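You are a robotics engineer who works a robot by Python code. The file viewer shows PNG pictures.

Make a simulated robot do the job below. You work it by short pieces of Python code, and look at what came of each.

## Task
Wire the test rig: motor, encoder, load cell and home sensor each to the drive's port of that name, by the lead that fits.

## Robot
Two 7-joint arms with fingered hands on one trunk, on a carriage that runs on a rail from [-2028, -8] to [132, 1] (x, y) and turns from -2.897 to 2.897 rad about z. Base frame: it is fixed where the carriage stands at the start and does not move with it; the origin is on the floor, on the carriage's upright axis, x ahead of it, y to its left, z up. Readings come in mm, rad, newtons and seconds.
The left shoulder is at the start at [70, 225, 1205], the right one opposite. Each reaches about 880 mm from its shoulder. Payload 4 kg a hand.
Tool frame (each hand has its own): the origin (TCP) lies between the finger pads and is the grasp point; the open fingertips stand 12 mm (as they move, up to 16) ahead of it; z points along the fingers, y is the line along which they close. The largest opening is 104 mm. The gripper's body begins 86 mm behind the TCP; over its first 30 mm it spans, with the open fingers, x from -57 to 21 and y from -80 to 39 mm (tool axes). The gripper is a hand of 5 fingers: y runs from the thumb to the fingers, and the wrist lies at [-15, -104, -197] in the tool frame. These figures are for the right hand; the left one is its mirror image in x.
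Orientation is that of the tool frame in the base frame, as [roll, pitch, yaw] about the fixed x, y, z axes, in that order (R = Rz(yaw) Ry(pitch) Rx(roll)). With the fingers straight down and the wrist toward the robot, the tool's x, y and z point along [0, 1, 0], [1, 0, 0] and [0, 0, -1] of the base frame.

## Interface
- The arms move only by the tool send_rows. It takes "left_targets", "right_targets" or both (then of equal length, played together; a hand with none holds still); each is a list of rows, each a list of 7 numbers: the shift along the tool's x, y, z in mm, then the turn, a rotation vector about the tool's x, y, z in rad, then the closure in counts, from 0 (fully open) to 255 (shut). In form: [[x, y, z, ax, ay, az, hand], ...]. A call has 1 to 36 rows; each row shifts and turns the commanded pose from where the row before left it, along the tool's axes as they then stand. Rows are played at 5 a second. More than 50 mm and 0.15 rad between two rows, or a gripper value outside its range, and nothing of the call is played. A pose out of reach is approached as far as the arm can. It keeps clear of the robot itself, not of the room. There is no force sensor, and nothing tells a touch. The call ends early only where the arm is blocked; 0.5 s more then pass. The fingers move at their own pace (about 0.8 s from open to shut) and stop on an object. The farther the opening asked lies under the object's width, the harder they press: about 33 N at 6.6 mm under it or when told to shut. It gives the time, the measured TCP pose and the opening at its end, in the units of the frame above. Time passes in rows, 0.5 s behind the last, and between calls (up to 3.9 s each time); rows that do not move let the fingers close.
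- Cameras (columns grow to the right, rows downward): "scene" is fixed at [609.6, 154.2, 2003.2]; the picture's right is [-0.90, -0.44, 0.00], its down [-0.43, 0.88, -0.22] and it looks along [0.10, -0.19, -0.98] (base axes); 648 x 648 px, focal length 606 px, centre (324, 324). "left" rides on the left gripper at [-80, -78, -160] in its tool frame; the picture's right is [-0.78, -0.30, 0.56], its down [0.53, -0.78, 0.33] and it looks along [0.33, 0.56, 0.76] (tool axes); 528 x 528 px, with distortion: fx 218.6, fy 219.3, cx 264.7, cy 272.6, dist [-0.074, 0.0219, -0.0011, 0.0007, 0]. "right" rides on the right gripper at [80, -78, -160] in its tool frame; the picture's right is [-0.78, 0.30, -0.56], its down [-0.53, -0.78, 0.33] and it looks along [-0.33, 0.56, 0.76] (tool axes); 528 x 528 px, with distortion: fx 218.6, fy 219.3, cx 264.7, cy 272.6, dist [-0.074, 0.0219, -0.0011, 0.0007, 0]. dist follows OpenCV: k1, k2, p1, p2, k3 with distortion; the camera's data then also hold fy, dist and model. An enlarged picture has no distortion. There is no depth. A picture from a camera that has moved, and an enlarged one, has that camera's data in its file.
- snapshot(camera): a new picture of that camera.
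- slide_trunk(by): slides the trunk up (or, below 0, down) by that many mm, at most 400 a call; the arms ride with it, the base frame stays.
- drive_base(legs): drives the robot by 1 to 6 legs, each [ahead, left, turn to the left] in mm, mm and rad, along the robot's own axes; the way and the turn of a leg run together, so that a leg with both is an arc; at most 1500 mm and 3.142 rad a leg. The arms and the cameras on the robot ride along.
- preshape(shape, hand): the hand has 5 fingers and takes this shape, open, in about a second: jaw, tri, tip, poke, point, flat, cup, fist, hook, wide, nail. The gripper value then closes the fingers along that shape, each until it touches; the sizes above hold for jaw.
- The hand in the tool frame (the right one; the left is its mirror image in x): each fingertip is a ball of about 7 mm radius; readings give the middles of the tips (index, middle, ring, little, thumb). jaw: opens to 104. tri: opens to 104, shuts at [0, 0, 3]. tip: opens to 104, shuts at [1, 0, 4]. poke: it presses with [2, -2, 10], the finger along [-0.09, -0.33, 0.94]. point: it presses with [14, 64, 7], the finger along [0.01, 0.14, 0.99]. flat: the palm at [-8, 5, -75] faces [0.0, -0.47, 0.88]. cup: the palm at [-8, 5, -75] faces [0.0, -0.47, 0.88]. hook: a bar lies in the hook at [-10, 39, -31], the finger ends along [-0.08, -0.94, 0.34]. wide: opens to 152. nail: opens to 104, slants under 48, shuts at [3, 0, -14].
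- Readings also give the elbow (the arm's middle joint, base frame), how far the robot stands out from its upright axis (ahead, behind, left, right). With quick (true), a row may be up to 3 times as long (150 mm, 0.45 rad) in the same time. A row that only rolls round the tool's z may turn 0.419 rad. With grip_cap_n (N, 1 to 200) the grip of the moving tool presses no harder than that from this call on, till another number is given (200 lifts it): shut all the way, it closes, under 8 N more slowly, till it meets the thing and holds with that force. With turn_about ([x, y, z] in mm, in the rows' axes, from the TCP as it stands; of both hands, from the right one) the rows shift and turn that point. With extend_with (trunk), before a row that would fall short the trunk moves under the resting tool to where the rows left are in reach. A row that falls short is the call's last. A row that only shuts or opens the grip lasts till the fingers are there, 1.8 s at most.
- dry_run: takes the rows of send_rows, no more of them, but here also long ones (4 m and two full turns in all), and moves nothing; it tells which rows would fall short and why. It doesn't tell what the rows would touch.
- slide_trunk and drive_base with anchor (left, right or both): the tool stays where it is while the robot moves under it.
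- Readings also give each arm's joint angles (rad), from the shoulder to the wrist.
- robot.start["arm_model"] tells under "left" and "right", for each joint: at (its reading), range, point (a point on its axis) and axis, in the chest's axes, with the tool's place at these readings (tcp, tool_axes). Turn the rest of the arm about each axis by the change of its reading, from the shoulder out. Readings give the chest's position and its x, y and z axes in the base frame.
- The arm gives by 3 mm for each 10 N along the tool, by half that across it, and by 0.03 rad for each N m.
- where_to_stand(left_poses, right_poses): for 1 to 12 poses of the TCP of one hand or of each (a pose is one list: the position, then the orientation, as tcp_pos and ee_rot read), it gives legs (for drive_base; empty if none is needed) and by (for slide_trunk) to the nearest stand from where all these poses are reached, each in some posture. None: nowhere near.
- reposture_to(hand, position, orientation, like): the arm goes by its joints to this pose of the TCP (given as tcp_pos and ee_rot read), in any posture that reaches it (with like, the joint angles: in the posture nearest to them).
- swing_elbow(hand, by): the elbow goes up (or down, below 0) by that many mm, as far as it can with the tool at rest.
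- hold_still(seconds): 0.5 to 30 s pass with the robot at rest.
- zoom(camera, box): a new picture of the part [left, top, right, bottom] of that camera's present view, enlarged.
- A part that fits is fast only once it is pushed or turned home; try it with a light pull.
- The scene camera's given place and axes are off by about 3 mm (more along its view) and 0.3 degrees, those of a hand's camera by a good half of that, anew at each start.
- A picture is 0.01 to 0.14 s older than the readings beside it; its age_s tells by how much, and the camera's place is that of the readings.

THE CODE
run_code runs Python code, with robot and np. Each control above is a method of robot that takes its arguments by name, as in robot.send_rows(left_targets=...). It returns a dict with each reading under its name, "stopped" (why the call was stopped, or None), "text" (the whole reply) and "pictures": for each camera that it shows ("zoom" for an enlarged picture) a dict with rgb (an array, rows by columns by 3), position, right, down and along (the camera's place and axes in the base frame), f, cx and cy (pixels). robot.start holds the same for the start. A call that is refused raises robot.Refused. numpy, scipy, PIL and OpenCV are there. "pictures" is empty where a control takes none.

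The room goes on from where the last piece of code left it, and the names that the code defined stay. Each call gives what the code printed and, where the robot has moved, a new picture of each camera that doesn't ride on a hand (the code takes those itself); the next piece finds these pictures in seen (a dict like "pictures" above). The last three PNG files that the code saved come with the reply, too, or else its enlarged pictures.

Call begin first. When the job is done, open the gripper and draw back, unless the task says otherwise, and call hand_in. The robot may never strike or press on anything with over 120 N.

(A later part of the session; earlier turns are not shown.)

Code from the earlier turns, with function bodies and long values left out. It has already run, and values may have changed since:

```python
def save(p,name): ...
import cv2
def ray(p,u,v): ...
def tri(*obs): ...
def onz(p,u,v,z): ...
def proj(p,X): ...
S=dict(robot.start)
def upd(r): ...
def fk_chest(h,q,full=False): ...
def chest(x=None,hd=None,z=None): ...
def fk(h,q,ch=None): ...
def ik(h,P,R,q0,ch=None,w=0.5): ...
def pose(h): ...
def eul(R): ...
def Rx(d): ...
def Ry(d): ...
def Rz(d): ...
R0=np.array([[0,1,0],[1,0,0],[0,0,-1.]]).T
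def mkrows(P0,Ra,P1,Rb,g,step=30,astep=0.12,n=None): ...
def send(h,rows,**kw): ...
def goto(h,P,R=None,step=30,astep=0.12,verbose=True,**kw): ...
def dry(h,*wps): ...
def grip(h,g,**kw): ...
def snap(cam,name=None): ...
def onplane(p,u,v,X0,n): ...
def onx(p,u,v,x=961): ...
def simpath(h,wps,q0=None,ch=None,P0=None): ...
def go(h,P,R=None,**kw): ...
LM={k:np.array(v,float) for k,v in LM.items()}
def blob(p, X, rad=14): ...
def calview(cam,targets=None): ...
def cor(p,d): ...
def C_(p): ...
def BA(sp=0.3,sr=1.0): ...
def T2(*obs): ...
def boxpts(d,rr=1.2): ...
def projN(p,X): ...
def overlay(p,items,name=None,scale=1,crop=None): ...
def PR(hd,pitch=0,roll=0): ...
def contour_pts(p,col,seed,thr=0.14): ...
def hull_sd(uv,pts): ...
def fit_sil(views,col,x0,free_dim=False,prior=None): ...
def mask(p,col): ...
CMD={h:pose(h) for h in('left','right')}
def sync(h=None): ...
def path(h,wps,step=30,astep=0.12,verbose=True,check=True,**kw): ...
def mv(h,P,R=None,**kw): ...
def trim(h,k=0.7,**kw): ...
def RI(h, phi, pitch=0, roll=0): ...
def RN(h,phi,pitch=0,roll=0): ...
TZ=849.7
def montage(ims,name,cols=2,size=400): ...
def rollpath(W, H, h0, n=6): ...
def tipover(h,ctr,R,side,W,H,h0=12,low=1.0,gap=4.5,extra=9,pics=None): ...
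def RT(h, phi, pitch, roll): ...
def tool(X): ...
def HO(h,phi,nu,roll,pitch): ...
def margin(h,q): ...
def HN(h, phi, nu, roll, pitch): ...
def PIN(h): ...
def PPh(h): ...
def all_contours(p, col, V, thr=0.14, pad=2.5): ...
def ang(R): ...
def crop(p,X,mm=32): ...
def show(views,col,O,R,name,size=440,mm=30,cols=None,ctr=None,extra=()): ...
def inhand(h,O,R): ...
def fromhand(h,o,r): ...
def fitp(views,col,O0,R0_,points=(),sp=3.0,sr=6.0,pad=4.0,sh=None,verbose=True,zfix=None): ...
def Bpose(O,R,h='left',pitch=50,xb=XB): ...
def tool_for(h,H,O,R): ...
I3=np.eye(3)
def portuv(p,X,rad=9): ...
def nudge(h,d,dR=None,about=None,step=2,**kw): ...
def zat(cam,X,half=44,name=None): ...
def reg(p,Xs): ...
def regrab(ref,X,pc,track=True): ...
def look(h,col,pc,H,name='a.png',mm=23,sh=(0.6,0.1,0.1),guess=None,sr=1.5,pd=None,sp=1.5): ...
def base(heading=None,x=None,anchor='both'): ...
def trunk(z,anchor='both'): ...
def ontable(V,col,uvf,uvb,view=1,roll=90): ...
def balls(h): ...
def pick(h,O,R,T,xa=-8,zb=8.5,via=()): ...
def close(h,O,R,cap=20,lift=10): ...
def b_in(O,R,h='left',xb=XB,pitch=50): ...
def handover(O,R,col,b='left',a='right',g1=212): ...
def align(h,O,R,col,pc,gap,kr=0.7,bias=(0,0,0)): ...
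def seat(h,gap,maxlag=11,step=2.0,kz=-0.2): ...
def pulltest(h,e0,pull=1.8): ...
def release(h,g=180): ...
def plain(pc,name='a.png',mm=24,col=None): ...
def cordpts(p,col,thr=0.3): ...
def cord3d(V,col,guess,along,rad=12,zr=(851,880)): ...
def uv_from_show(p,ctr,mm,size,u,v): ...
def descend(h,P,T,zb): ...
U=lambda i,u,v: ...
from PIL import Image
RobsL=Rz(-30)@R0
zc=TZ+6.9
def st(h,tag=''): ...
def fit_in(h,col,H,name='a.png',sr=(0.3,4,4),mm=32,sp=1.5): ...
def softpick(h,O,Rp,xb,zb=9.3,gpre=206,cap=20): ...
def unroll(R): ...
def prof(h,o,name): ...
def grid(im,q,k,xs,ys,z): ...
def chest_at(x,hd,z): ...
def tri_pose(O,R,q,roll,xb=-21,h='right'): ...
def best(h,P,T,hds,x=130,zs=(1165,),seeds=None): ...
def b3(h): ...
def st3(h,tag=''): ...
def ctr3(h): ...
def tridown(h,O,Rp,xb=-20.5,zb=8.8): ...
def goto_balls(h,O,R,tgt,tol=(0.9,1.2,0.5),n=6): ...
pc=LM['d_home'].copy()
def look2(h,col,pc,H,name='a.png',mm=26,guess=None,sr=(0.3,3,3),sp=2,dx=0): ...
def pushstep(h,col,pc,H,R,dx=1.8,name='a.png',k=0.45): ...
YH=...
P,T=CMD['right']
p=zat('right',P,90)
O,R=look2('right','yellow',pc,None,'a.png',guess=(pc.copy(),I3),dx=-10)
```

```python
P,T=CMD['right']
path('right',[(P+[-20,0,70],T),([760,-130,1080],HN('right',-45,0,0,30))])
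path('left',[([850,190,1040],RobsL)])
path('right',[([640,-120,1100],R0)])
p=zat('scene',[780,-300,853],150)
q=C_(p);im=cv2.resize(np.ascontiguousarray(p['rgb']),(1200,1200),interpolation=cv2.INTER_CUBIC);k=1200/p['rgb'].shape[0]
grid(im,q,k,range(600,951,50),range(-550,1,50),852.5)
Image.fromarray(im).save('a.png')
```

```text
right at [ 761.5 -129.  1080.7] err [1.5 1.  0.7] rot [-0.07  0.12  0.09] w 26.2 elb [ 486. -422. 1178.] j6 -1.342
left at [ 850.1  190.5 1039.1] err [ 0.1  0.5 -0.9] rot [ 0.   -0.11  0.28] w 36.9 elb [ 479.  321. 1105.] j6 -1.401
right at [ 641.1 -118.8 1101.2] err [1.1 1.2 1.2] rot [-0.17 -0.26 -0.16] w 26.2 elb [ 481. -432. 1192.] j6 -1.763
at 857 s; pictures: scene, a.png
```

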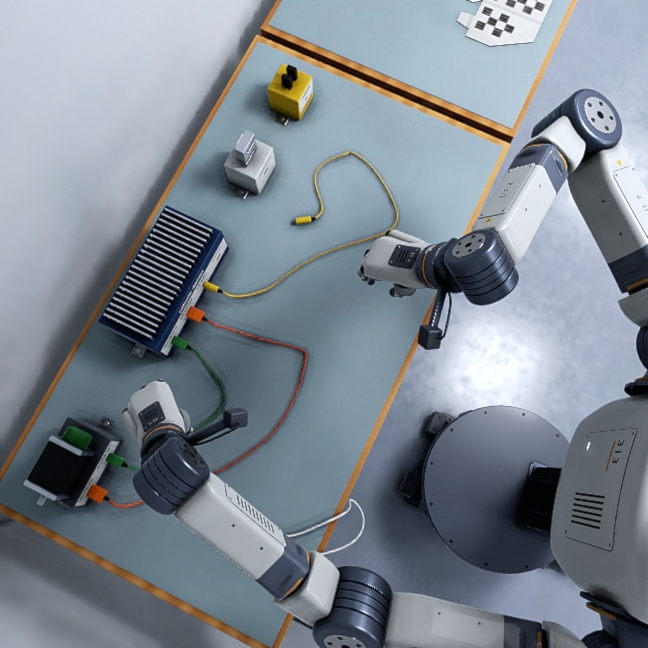

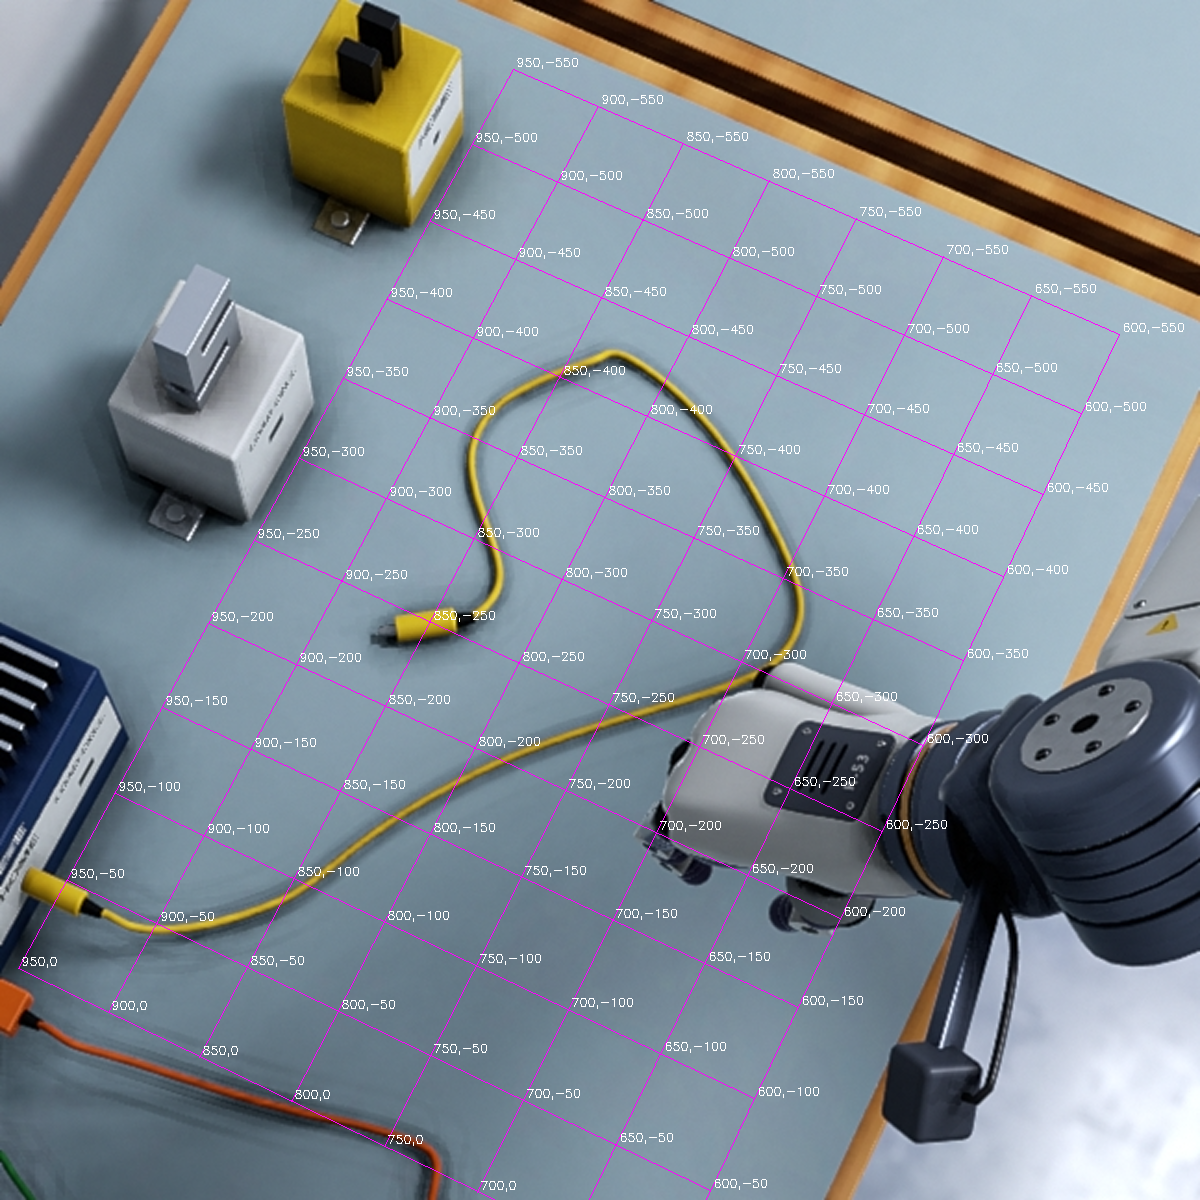

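```python
path('left',[([830,60,1010],RobsL)])
O=np.array([863,-240,zc]);R=PR(33)
Pb,Tb=Bpose(O,R,'right',45,-14)
W=[(np.array([760,-250,1020.]),HN('right',-40,0,0,20)),(Pb+[-20,-10,90],Tb),(Pb+[-10,0,60],Tb)]
s=simpath('right',W+[(Pb,Tb)]);print(s,margin('right',s['q']))
path('right',W)
V=[zat('right',O,50),zat('scene',O,54),zat('left',O,44)]
O,R,V2=fitp(V,'yellow',O,R,sr=[0.3,0.5,6],sh=[0.8,0.8,0.8],sp=4,zfix=zc)
show(V2,'yellow',O,R,'a.png',size=560,mm=38)
```

```text
left at [ 829.4   59.7 1009.1] err [-0.6 -0.3 -0.9] rot [ 0.   -0.11  0.28] w 36.9 elb [ 487.  264. 1081.] j6 -1.365
{'err': np.float64(0.0), 'elb_ymax': -401, 'elb_zmin': 1055, 'wr_ymax': -173, 'elb': array([ 481.15, -400.58, 1055.33]), 'q': array([ 1.08,  0.77, -1.01,  0.74,  2.17, -1.32, -2.58])} [1.88 1.17 1.55 0.71 0.69 0.68 0.43]
right at [ 840.3 -247.9  918.8] err [ 0.41  0.61 -0.84] rot [-0.08  0.25 -0.01] w 26.2 elb [ 472. -428. 1082.] j6 -1.321
plug [ 863.66 -236.88  856.43] hd,pitch,roll [34.81  0.03 -0.01] d [ 0.66  3.12 -0.17 -0.01 -0.03  1.81] shifts [-2.09 -0.93  0.53 -0.3  -0.61  0.32] sd [0.44 0.49 0.19 0.3  0.32 0.3 ]
at 864 s; pictures: scene, a.png
```

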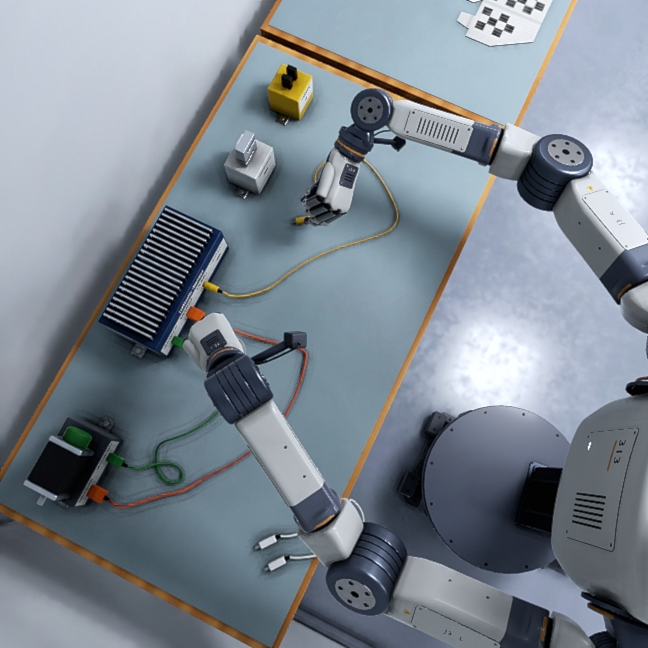

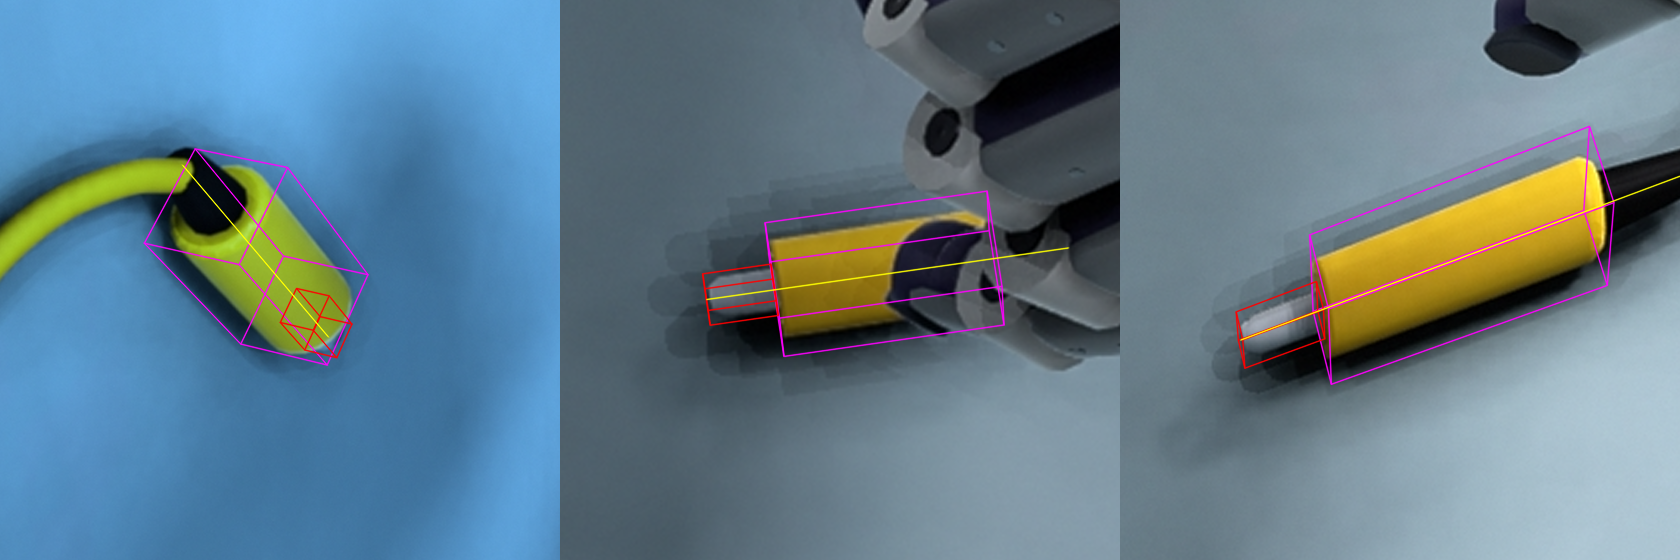

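```python
Ry0=PR(ang(R)[0]);Pb,Tb=Bpose(O,Ry0,'right',48,-15)
path('right',[(Pb+[0,0,24],Tb,8)]);trim('right')
YH=softpick('right',O-Ry0[:,1]*1.0,Ry0,-15,zb=9.0,gpre=204,cap=8)
O,R=fit_in('right','yellow',YH,mm=32,sr=(0.3,5,5),sp=3)
```

```text
right at [ 850.4 -246.2  882.1] err [ 0.52  0.26 -1.28] rot [-0.04  0.23 -0.17] w 26.2 elb [ 479. -406. 1062.] j6 -1.344
right at [ 849.8 -245.4  883.2] err [-0.08  1.06 -0.18] rot [-0.04  0.23 -0.17] w 26.2 elb [ 478. -407. 1062.] j6 -1.34
right width 19.2 [[-1.0, 17.3, 4.0], [-8.5, -4.2, -46.8], [-25.1, -7.2, -57.1], [-35.8, -8.1, -61.5], [-0.1, -19.0, 3.5]]
 h [13.4 13.8] err [-0.1  0.2  1.5] w 21.2 [[0.3, 17.4, 3.8], [-0.1, -19.0, 3.5]]
 h [11.  11.4] err [-0.   0.5  1.1] w 21.2 [[0.3, 17.4, 3.8], [-0.1, -19.0, 3.5]]
 h [9.2 9.6] err [-1.   1.3  0.7] w 21.2 [[0.3, 17.4, 3.8], [-0.1, -19.0, 3.5]]
right width 8.8 [[2.1, 8.8, 4.7], [-9.0, -2.9, -52.2], [-25.4, -6.6, -60.4], [-36.1, -7.6, -66.5], [-0.4, -13.3, 3.5]]
6N h [7.3 9.9] err [-0.9  1.3  0.8] w 8.8 [[2.1, 8.8, 4.7], [-0.4, -13.3, 3.5]]
right width 7.2 [[1.1, 7.3, 3.6], [-7.5, -3.1, -57.6], [-25.5, -5.9, -65.7], [-36.2, -6.6, -70.4], [-0.4, -13.3, 3.5]]
cap h [ 8.6 10.1] err [-0.9  1.3  1. ] w 7.3 [[1.4, 9.4, 3.8], [-0.4, -13.3, 3.5]]
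up h [16.3 17.8] err [-0.1  0.8  0.7] w 7.4 [[1.4, 9.4, 3.8], [-0.4, -13.3, 3.5]]
plug [ 863.58 -237.16  862.53] hd,pitch,roll [33.47 -0.31 -0.01] d [-1.45  1.04 -1.6  -0.01  0.31 -1.34] shifts [-0.1  -0.28  0.02 -1.25 -1.05 -1.14] sd [0.37 0.49 0.34 0.3  0.37 0.48]
balls in plug frame [[-15.6, 9.3, 3.4], [-14.2, -13.3, 4.9]] w 7.4
at 876 s; pictures: scene, a.png
```

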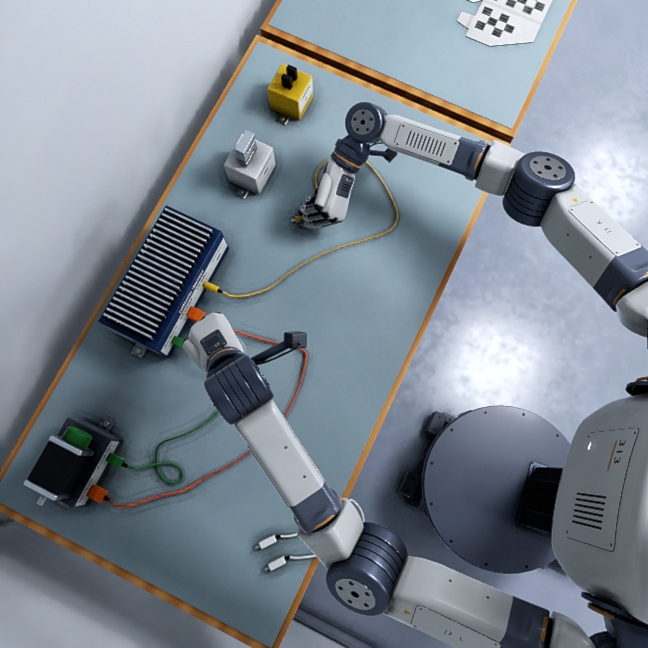

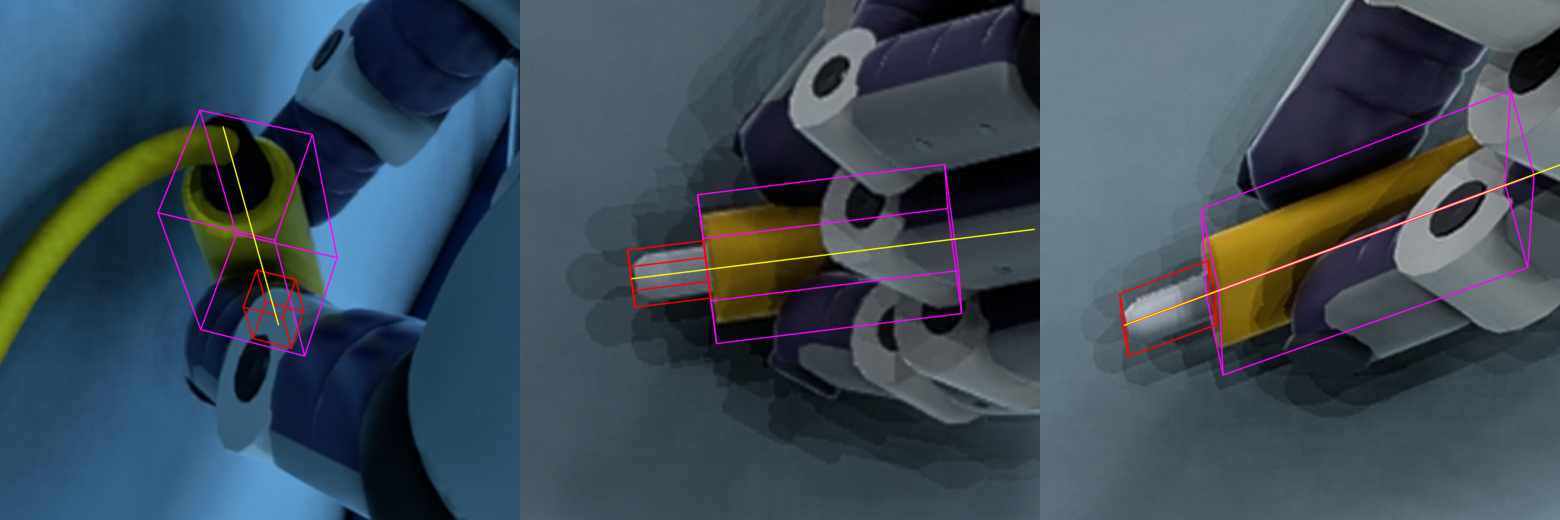

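```python
R=unroll(R);YH=inhand('right',O,R)
Rt=PR(-15,-5);Ot=np.array([820.2,-192.2,859.5])
Pt,Tt=tool_for('right',YH,Ot,Rt)
P1,T1=tool_for('right',YH,[850,-215,880],PR(20,-2))
P2,T2r=tool_for('right',YH,[808,-180,880],PR(-5,-5))
path('right',[(P1,T1,6),(P2,T2r,6),(Pt+[0,0,14],Tt,4)],astep=0.05);trim('right');st('right')
O,R=fit_in('right','yellow',YH,mm=45,sr=(0.3,5,5),sp=3)
```

```text
right at [ 805.  -188.2  882.2] err [ 0.94 -0.21  0.24] rot [ 0.05 -0.12  0.09] w 7.4 elb [ 422. -475. 1079.] j6 -0.534
right at [ 804.2 -187.   883.3] err [0.14 0.99 1.34] rot [ 0.05 -0.12  0.09] w 7.4 elb [ 422. -475. 1079.] j6 -0.536
 h [29.9 32.3] err [0.1 1.  1.3] w 7.4 [[1.4, 9.4, 3.8], [0.0, -13.0, 1.7]]
plug [ 819.92 -190.23  872.88] hd,pitch,roll [-18.94  -1.22  -0.13] d [-0.45  0.95 -1.98  0.   -3.67 -4.03] shifts [-0.03 -0.05 -0.   -0.    0.25 -0.31] sd [0.8  0.62 0.49 0.3  1.11 1.91]
balls in plug frame [[-15.3, 7.5, 6.4], [-13.8, -14.9, 8.8]] w 7.4
at 881 s; pictures: scene, a.png
```

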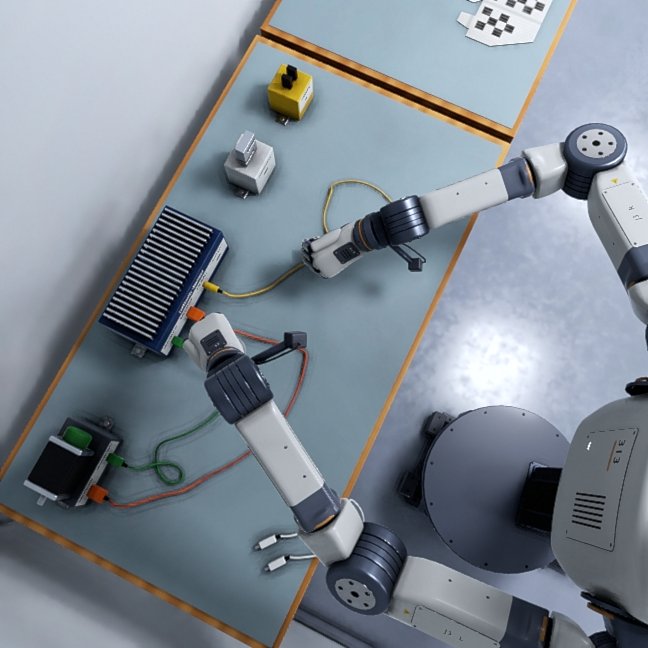

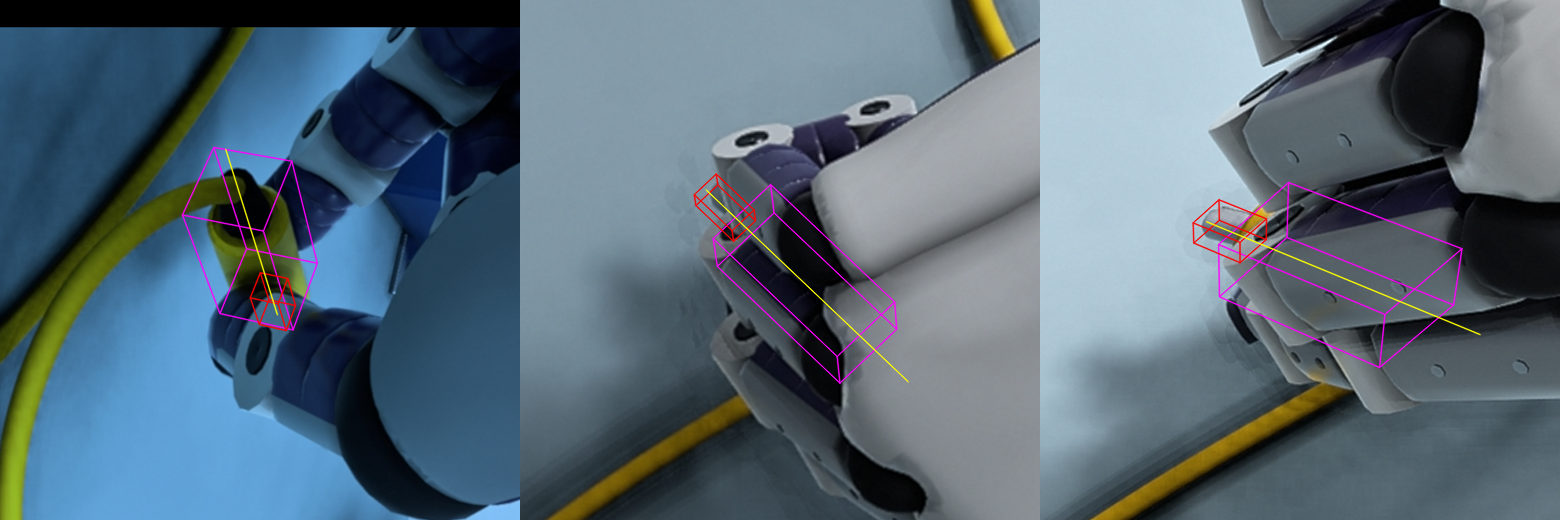

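```python
O,R=fromhand('right',*YH);print(O,ang(R))
Vr=zat('right',O,50);Vl=zat('left',O,44);Vs=zat('scene',O,54)
for nm,p,pts in(('right',Vr,[(235,45),(170,150),(100,245)]),('scene',Vs,[(80,480),(215,410)]),('left',Vl,[(100,500),(280,398)])):
    # pixel places as seen in the last montage (centre = fitted plug - 9 mm)
    c=np.array([819.92,-190.23,872.88])+PR(-18.94,-1.22)@[-9,0,0]
    for u,v in pts:
        X=onz(C_(p),*uv_from_show(p,c,45,520,u,v),851.9);print(nm,X.round(1),(PR(ang(R)[0]).T@(X-O))[:2].round(1))
```

```text
[ 820.36 -191.18  874.87] [-14.9   -4.9    0.08]
right [ 822.9 -143.7  851.9] [-9.8 46.5]
right [ 808.4 -171.4  851.9] [-16.7  16. ]
right [ 793.7 -193.3  851.9] [-25.2  -9. ]
scene [ 825.3 -143.8  851.9] [-7.4 47.1]
scene [ 809.9 -165.6  851.9] [-16.7  22.1]
left [ 819.2 -150.6  851.9] [-11.6  38.9]
left [ 802.4 -176.3  851.9] [-21.2   9.7]
at 881 s; pictures: 1626_zoom.png, 1628_zoom.png, 1630_zoom.png
```

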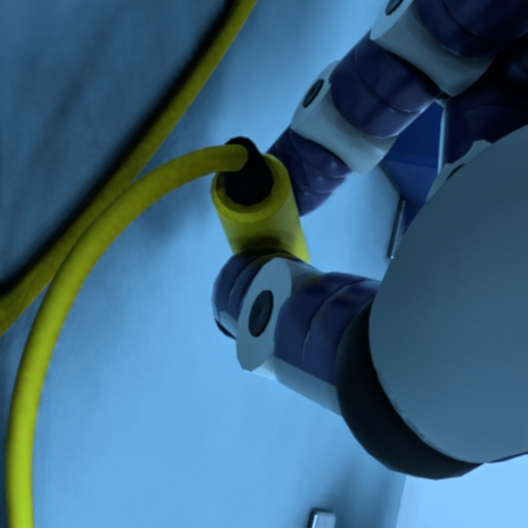

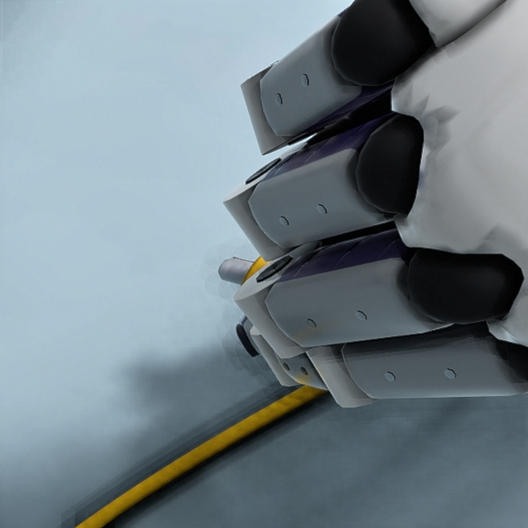

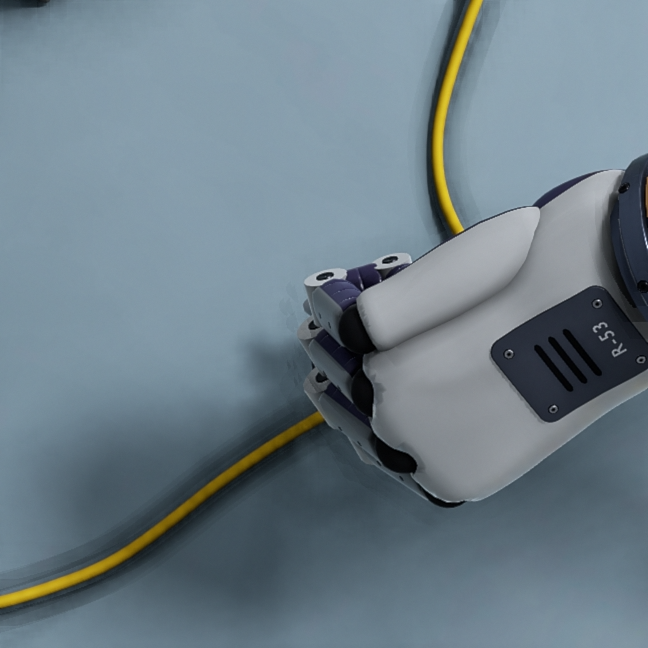

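```python
sup=O+R@[-24,0,0];dR=PR(ang(R)[0],-7)@R.T
nudge('right',[0.8,0,TZ+11.6-sup[2]],dR,sup,step=1.5,verbose=False);st('right')
grip('right',216,grip_cap_n=200);grip('right',206)
P,T=CMD['right'];path('right',[(P+[0,0,16],T,3),(P+[-30,8,42],T,10)])
O=np.array([821,-191,856.6]);R=PR(-15,-10)
V=[zat('right',O,60),zat('scene',O,54),zat('left',O,44)]
O,R,V2=fitp(V,'yellow',O,R,sr=[0.3,4,8],sh=[1.5,0.6,0.6],sp=3,zfix=856.5)
show(V2,'yellow',O,R,'a.png',size=600,mm=42,ctr=O+[-20,0,0])
```

```text
h [14.5 17. ] err [-1.1  0.   1.9] w 7.4 [[1.4, 9.4, 3.8], [0.0, -13.0, 1.7]]
right width 16.1 [[-0.3, 14.9, 4.4], [-8.6, -3.8, -49.5], [-24.8, -7.5, -59.0], [-35.8, -8.2, -63.9], [-0.9, -15.8, 2.4]]
right width 18.3 [[0.7, 15.4, 4.5], [-8.1, -3.2, -47.5], [-24.6, -6.7, -56.5], [-35.8, -8.3, -61.3], [-0.2, -18.0, 3.7]]
right at [ 774.  -180.   907.5] err [-1.04  0.03 -0.57] rot [-0.11 -0.29  0.04] w 18.6 elb [ 409. -481. 1088.] j6 -0.628
plug [ 817.72 -184.27  856.46] hd,pitch,roll [ -3.64 -12.65   2.24] d [-3.28  6.73 -0.14 -0.    2.85 11.09] shifts [-1.75 -1.41  0.23  0.07 -0.25  0.03] sd [0.43 0.46 0.2  0.3  0.81 0.59]
at 888 s; pictures: scene, a.png
```

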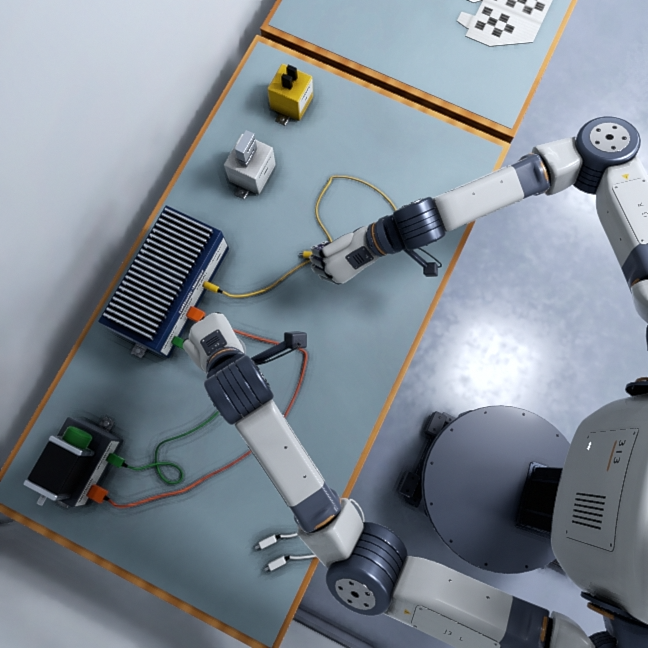

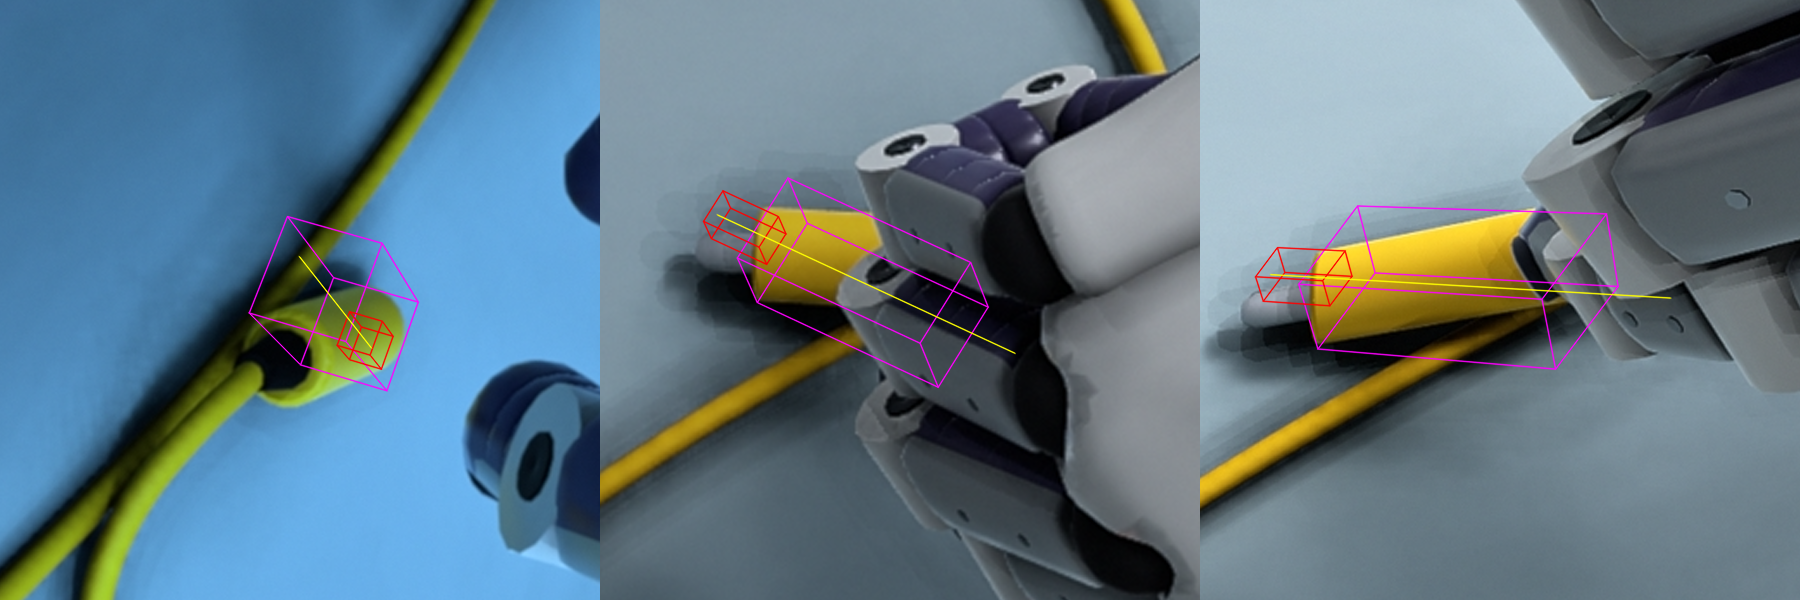

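```python
P,T=CMD['right'];path('right',[(P+[-35,-25,25],HN('right',15,0,0,40),12)])
O=np.array([817,-183,856.6]);R=PR(22,-4)
V=[zat('right',O,60),zat('scene',O,54),zat('left',O,44)]
O,R,V2=fitp(V,'yellow',O,R,sr=[0.3,6,8],sh=[1.5,0.6,0.6],sp=3,zfix=856.5)
show(V2,'yellow',O,R,'a.png',size=600,mm=42,ctr=O+R@[-22,0,0])
```

```text
right at [ 739.9 -205.4  933.2] err [-0.14 -0.37  0.13] rot [ 0.01  0.07 -0.1 ] w 18.7 elb [ 385. -505. 1114.] j6 -0.764
plug [ 818.68 -181.07  856.44] hd,pitch,roll [19.71 -8.3  -0.23] d [ 1.68  1.93 -0.16  0.01  4.3  -2.26] shifts [-1.39 -0.02  0.7  -0.35 -0.38  0.41] sd [0.4  0.43 0.2  0.3  0.42 0.27]
at 889 s; pictures: scene, a.png
```

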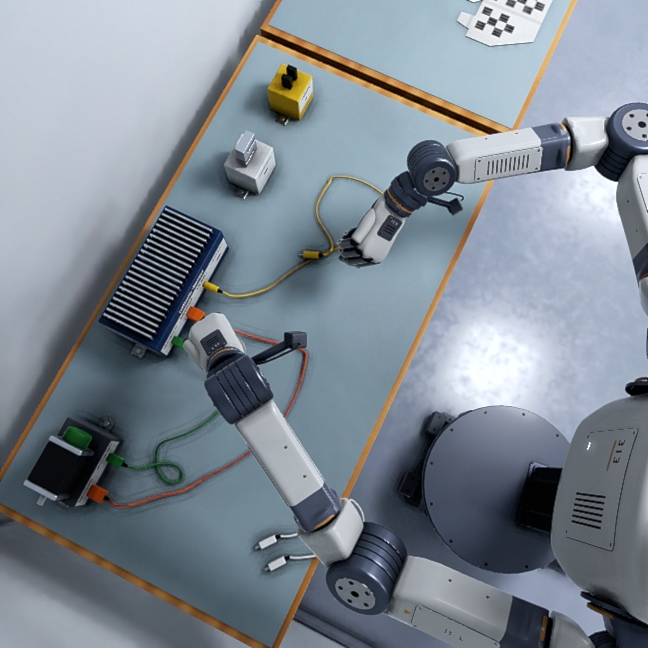

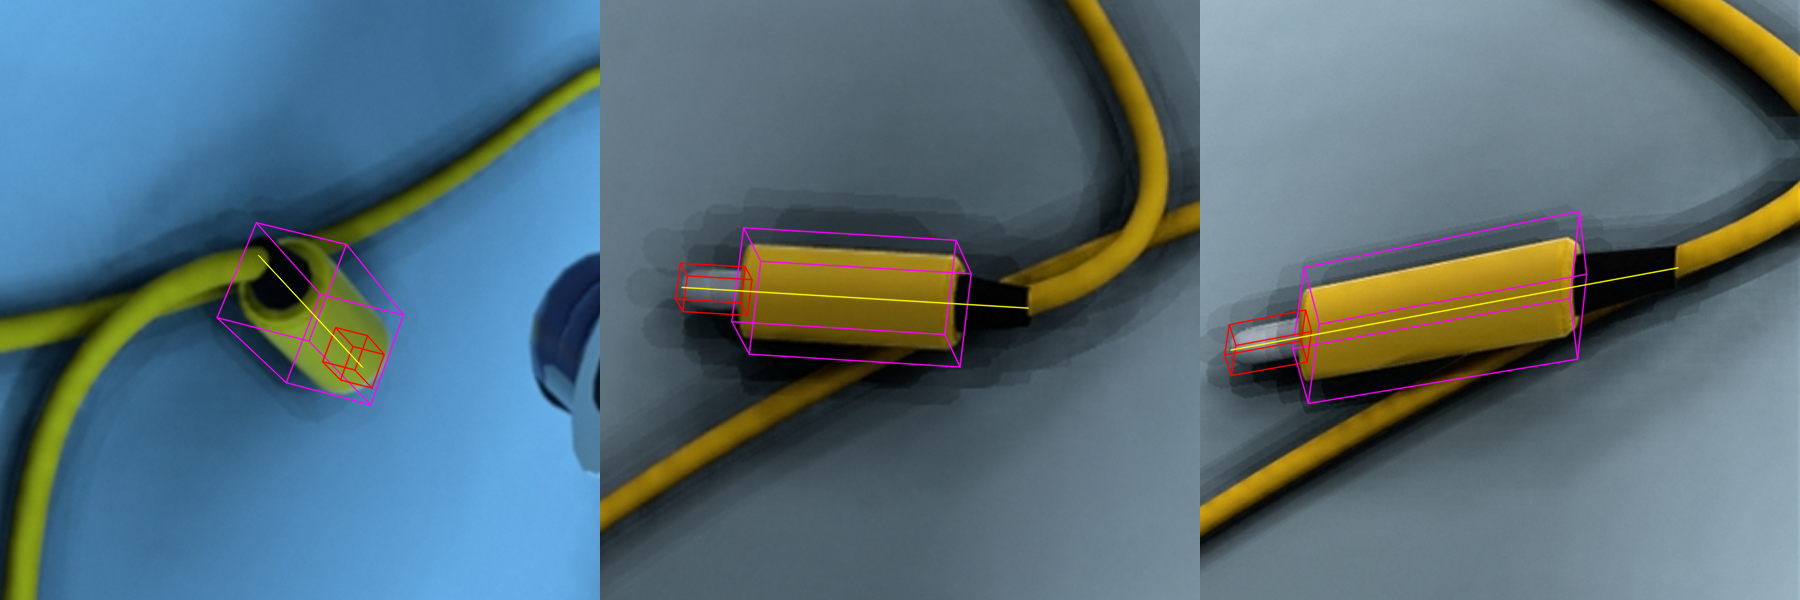

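```python
R=unroll(R);grip('right',212)
Pb,Tb=Bpose(O,R,'right',46,-36.5)
path('right',[(Pb+[-5,0,45],Tb,12),(Pb+[0,0,22],Tb,6)]);trim('right')
Oa=O-R[:,1]*0.7
d=Oa+R@[-37,0,4]-balls('right').mean(0);nudge('right',d,step=3,verbose=False)
goto_balls('right',Oa,R,[-36.7,0,-1.7])
V=[zat('right',O,60),zat('left',O+R@[-25,0,0],44)]
show(V,'yellow',O,R,'a.png',size=800,mm=32,ctr=O+R@[-30,0,0])
```

```text
right width 17.4 [[0.7, 15.4, 4.5], [-8.1, -3.2, -47.5], [-24.6, -6.7, -56.5], [-35.8, -8.3, -61.3], [-0.3, -17.5, 4.2]]
right at [ 782.2 -193.2  887.7] err [-1.33  0.46  0.77] rot [-0.13  0.02  0.17] w 16.9 elb [ 426. -466. 1086.] j6 -0.881
right at [ 783.  -194.1  887.3] err [-0.53 -0.44  0.37] rot [-0.13  0.02  0.17] w 16.9 elb [ 430. -469. 1085.] j6 -0.883
 ball err [1.3 1.5 5.7] heights [15.4 16.3]
 ball err [ 0.6 -0.3  2.3] heights [12.1 13. ]
 ball err [-1.   0.3  0.2] heights [10.3 11.2]
 ball err [-1.   0.3  0.2] heights [10.3 11.2]
 ball err [ 0.5 -0.6 -1.4] heights [8.5 9.4]
 ball err [ 0.6 -0.7 -1.2] heights [8.6 9.5]
at 898 s; pictures: scene, a.png
```

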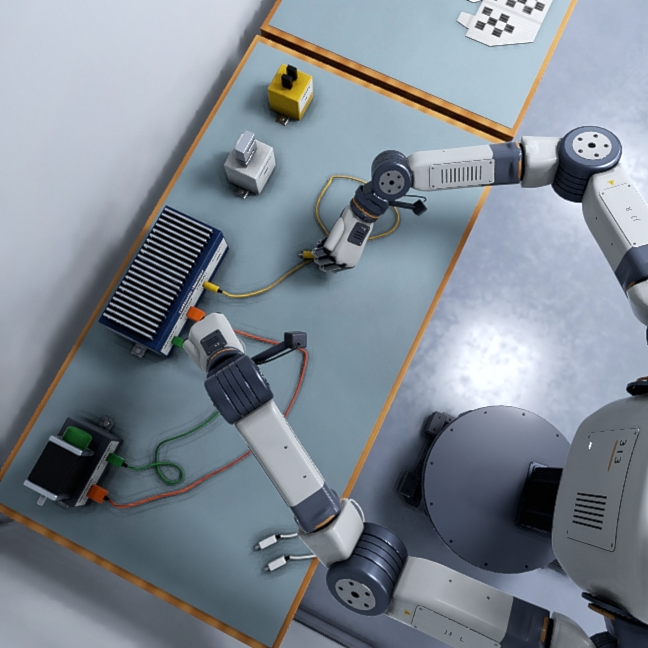

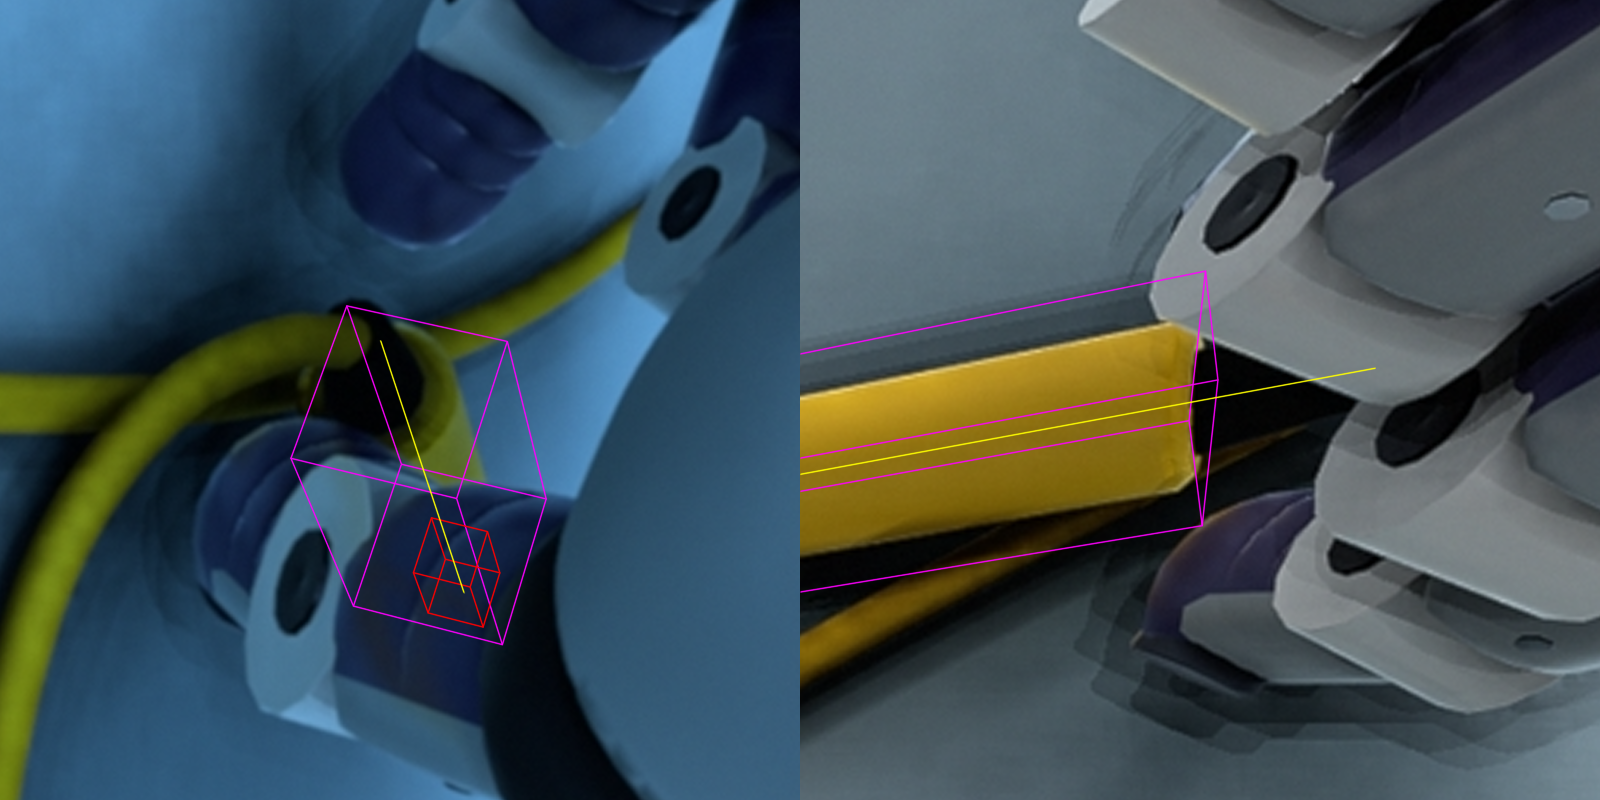

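```python
st('right')
hz=balls('right')[:,2].mean()-TZ
if hz>9.9: nudge('right',[0,0,9.5-hz],step=0.5,verbose=False);st('right')
grip('right',255,grip_cap_n=6);send('right',[[0,0,0,0,0,0,255]]*2);st('right','6N')
grip('right',255,grip_cap_n=14);send('right',[[0,0,0,0,0,0,255]]*2);st('right','14N')
YH=inhand('right',O,R)
nudge('right',[0,0,16],step=2,verbose=False);st('right','up')
O,R=fromhand('right',*YH);V=[zat('scene',O,54),zat('left',O,44)]
O,R,V2=fitp(V,'yellow',O,R,sr=[0.3,8,8],sh=[0.6,0.6],sp=4)
show(V2+[zat('right',O,60)],'yellow',O,R,'a.png',size=600,mm=42,ctr=O+R@[-22,0,0]);print(R.T@(balls('right').mean(0)-O))
```

```text
h [11.2 12.1] err [-0.9  0.4 -0.1] w 16.9 [[0.7, 15.4, 4.5], [-0.3, -17.5, 4.2]]
 h [10.9 11.8] err [-0.8  0.   1.8] w 16.9 [[0.7, 15.4, 4.5], [-0.3, -17.5, 4.2]]
right width 0.2 [[0.5, 7.6, 5.3], [-8.5, -3.2, -50.0], [-25.4, -7.2, -58.1], [-35.2, -8.6, -64.3], [-0.1, -10.9, 2.3]]
6N h [10.1 13.1] err [-0.8 -0.1  1.7] w 0.2 [[1.1, 6.0, 5.1], [-0.1, -10.9, 2.3]]
right width 0.2 [[2.7, 3.9, 3.9], [-8.2, -2.6, -58.0], [-24.9, -4.0, -64.5], [-37.0, -4.6, -69.8], [-4.4, -6.2, 2.2]]
14N h [ 8.9 14.6] err [-1.6  0.6  0.5] w 0.2 [[2.2, 3.0, 4.2], [-3.2, -8.3, 1.2]]
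up h [23.9 29.6] err [ 0.  -0.5 -0.5] w 0.2 [[2.2, 3.0, 4.2], [-3.2, -8.3, 1.2]]
plug [ 821.69 -180.09  880.64] hd,pitch,roll [20.8   8.97 -0.02] d [  1.4    2.08   9.2   -0.02 -17.26   1.09] shifts [ 0.02  1.08 -0.26 -1.21] sd [0.43 0.78 1.24 0.3  1.05 0.69]
[-40.69  -2.05   2.2 ]
at 904 s; pictures: scene, a.png
```

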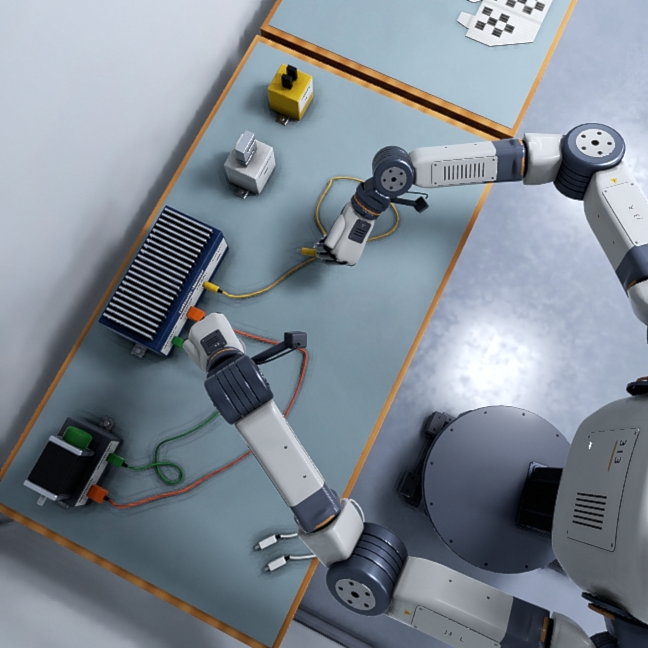

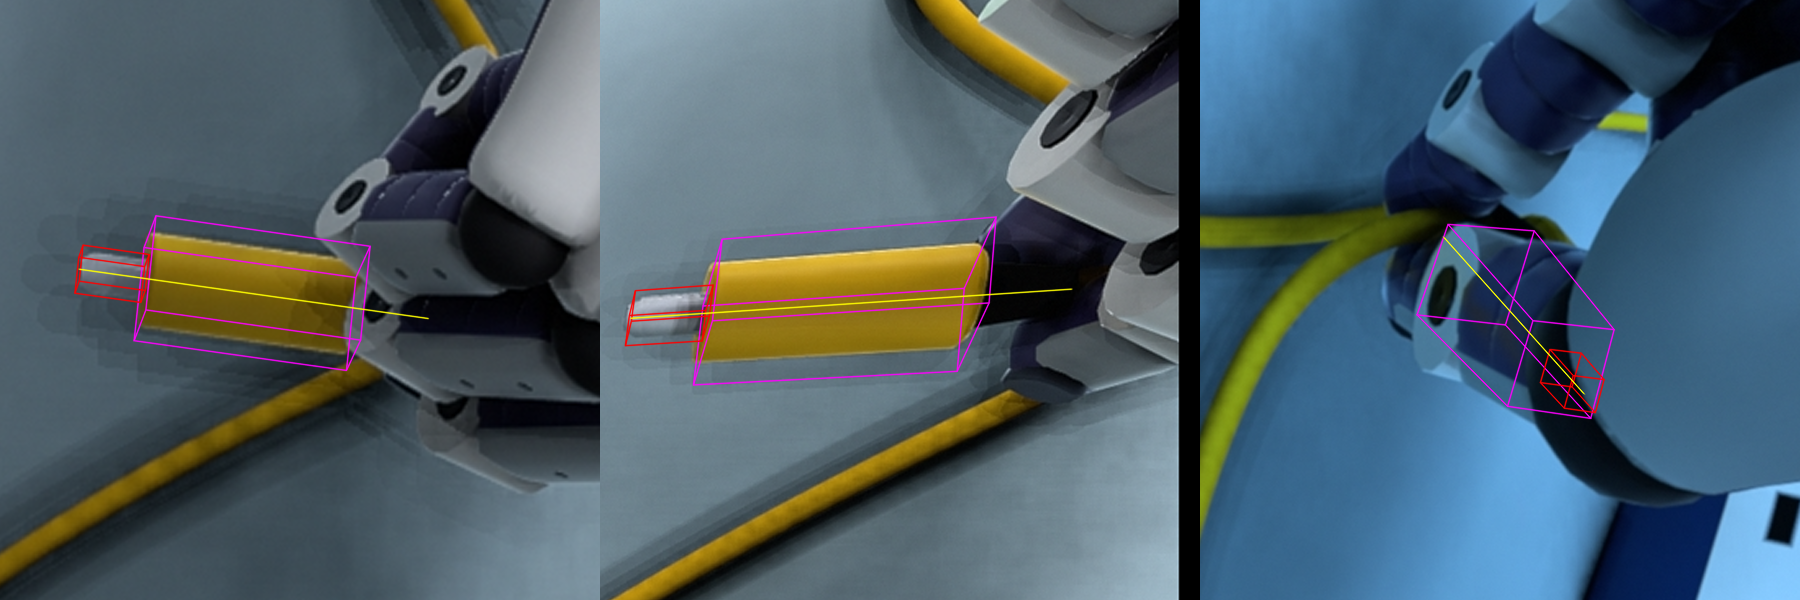

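```python
R=unroll(R);YH=inhand('right',O,R)
pc=LM['home'].copy()
Pi,Ti=tool_for('right',YH,pc+[-34,0,0],I3)
print('hand pitch',np.degrees(np.arccos(-Ti[2,2])))
for hd in(5,12,20):
    q,e=ik('right',Pi+[45,0,0],Ti,np.array(S['right_joint angles']),chest(130,np.radians(hd),1130));print(hd,e,margin('right',q))
P1,T1=tool_for('right',YH,[830,-215,930],PR(12,5))
P2,T2r=tool_for('right',YH,[840,-340,1000],PR(0,5))
P3,T3=tool_for('right',YH,[810,-480,970],PR(-5,3))
s=simpath('right',[(P1,T1),(P2,T2r),(P3,T3)]);print(s,margin('right',s['q']))
path('right',[(P1,T1,8),(P2,T2r,12),(P3,T3,12)],astep=0.05);st('right')
p=zat('scene',[800,-380,853],130);Image.fromarray(p['rgb']).resize((900,900)).save('a.png')
```

```text
hand pitch 28.67905157501961
5 40.14627542410566 [1.53 1.05 1.53 0.09 0.96 0.71 0.72]
12 29.30514312912508 [1.57 1.2  1.77 0.09 1.17 0.63 0.7 ]
20 20.343673932016426 [1.61 1.38 1.84 0.09 1.18 0.57 0.68]
{'err': np.float64(0.0), 'elb_ymax': -474, 'elb_zmin': 1096, 'wr_ymax': -337, 'elb': array([ 348.82, -525.99, 1145.94]), 'q': array([ 1.16,  1.37, -1.12,  1.17,  2.19, -1.13, -1.89])} [1.81 1.19 1.45 1.14 0.68 0.88 1.11]
right at [ 767.3 -472.9  973.1] err [-0.37  2.76  1.01] rot [-0.14 -0.34  0.11] w 0.2 elb [ 346. -531. 1138.] j6 -1.141
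 h [118.7 124.1] err [-0.4  2.8  1. ] w 0.2 [[2.2, 3.0, 4.2], [-3.2, -8.3, 1.2]]
at 911 s; pictures: scene, a.png
```

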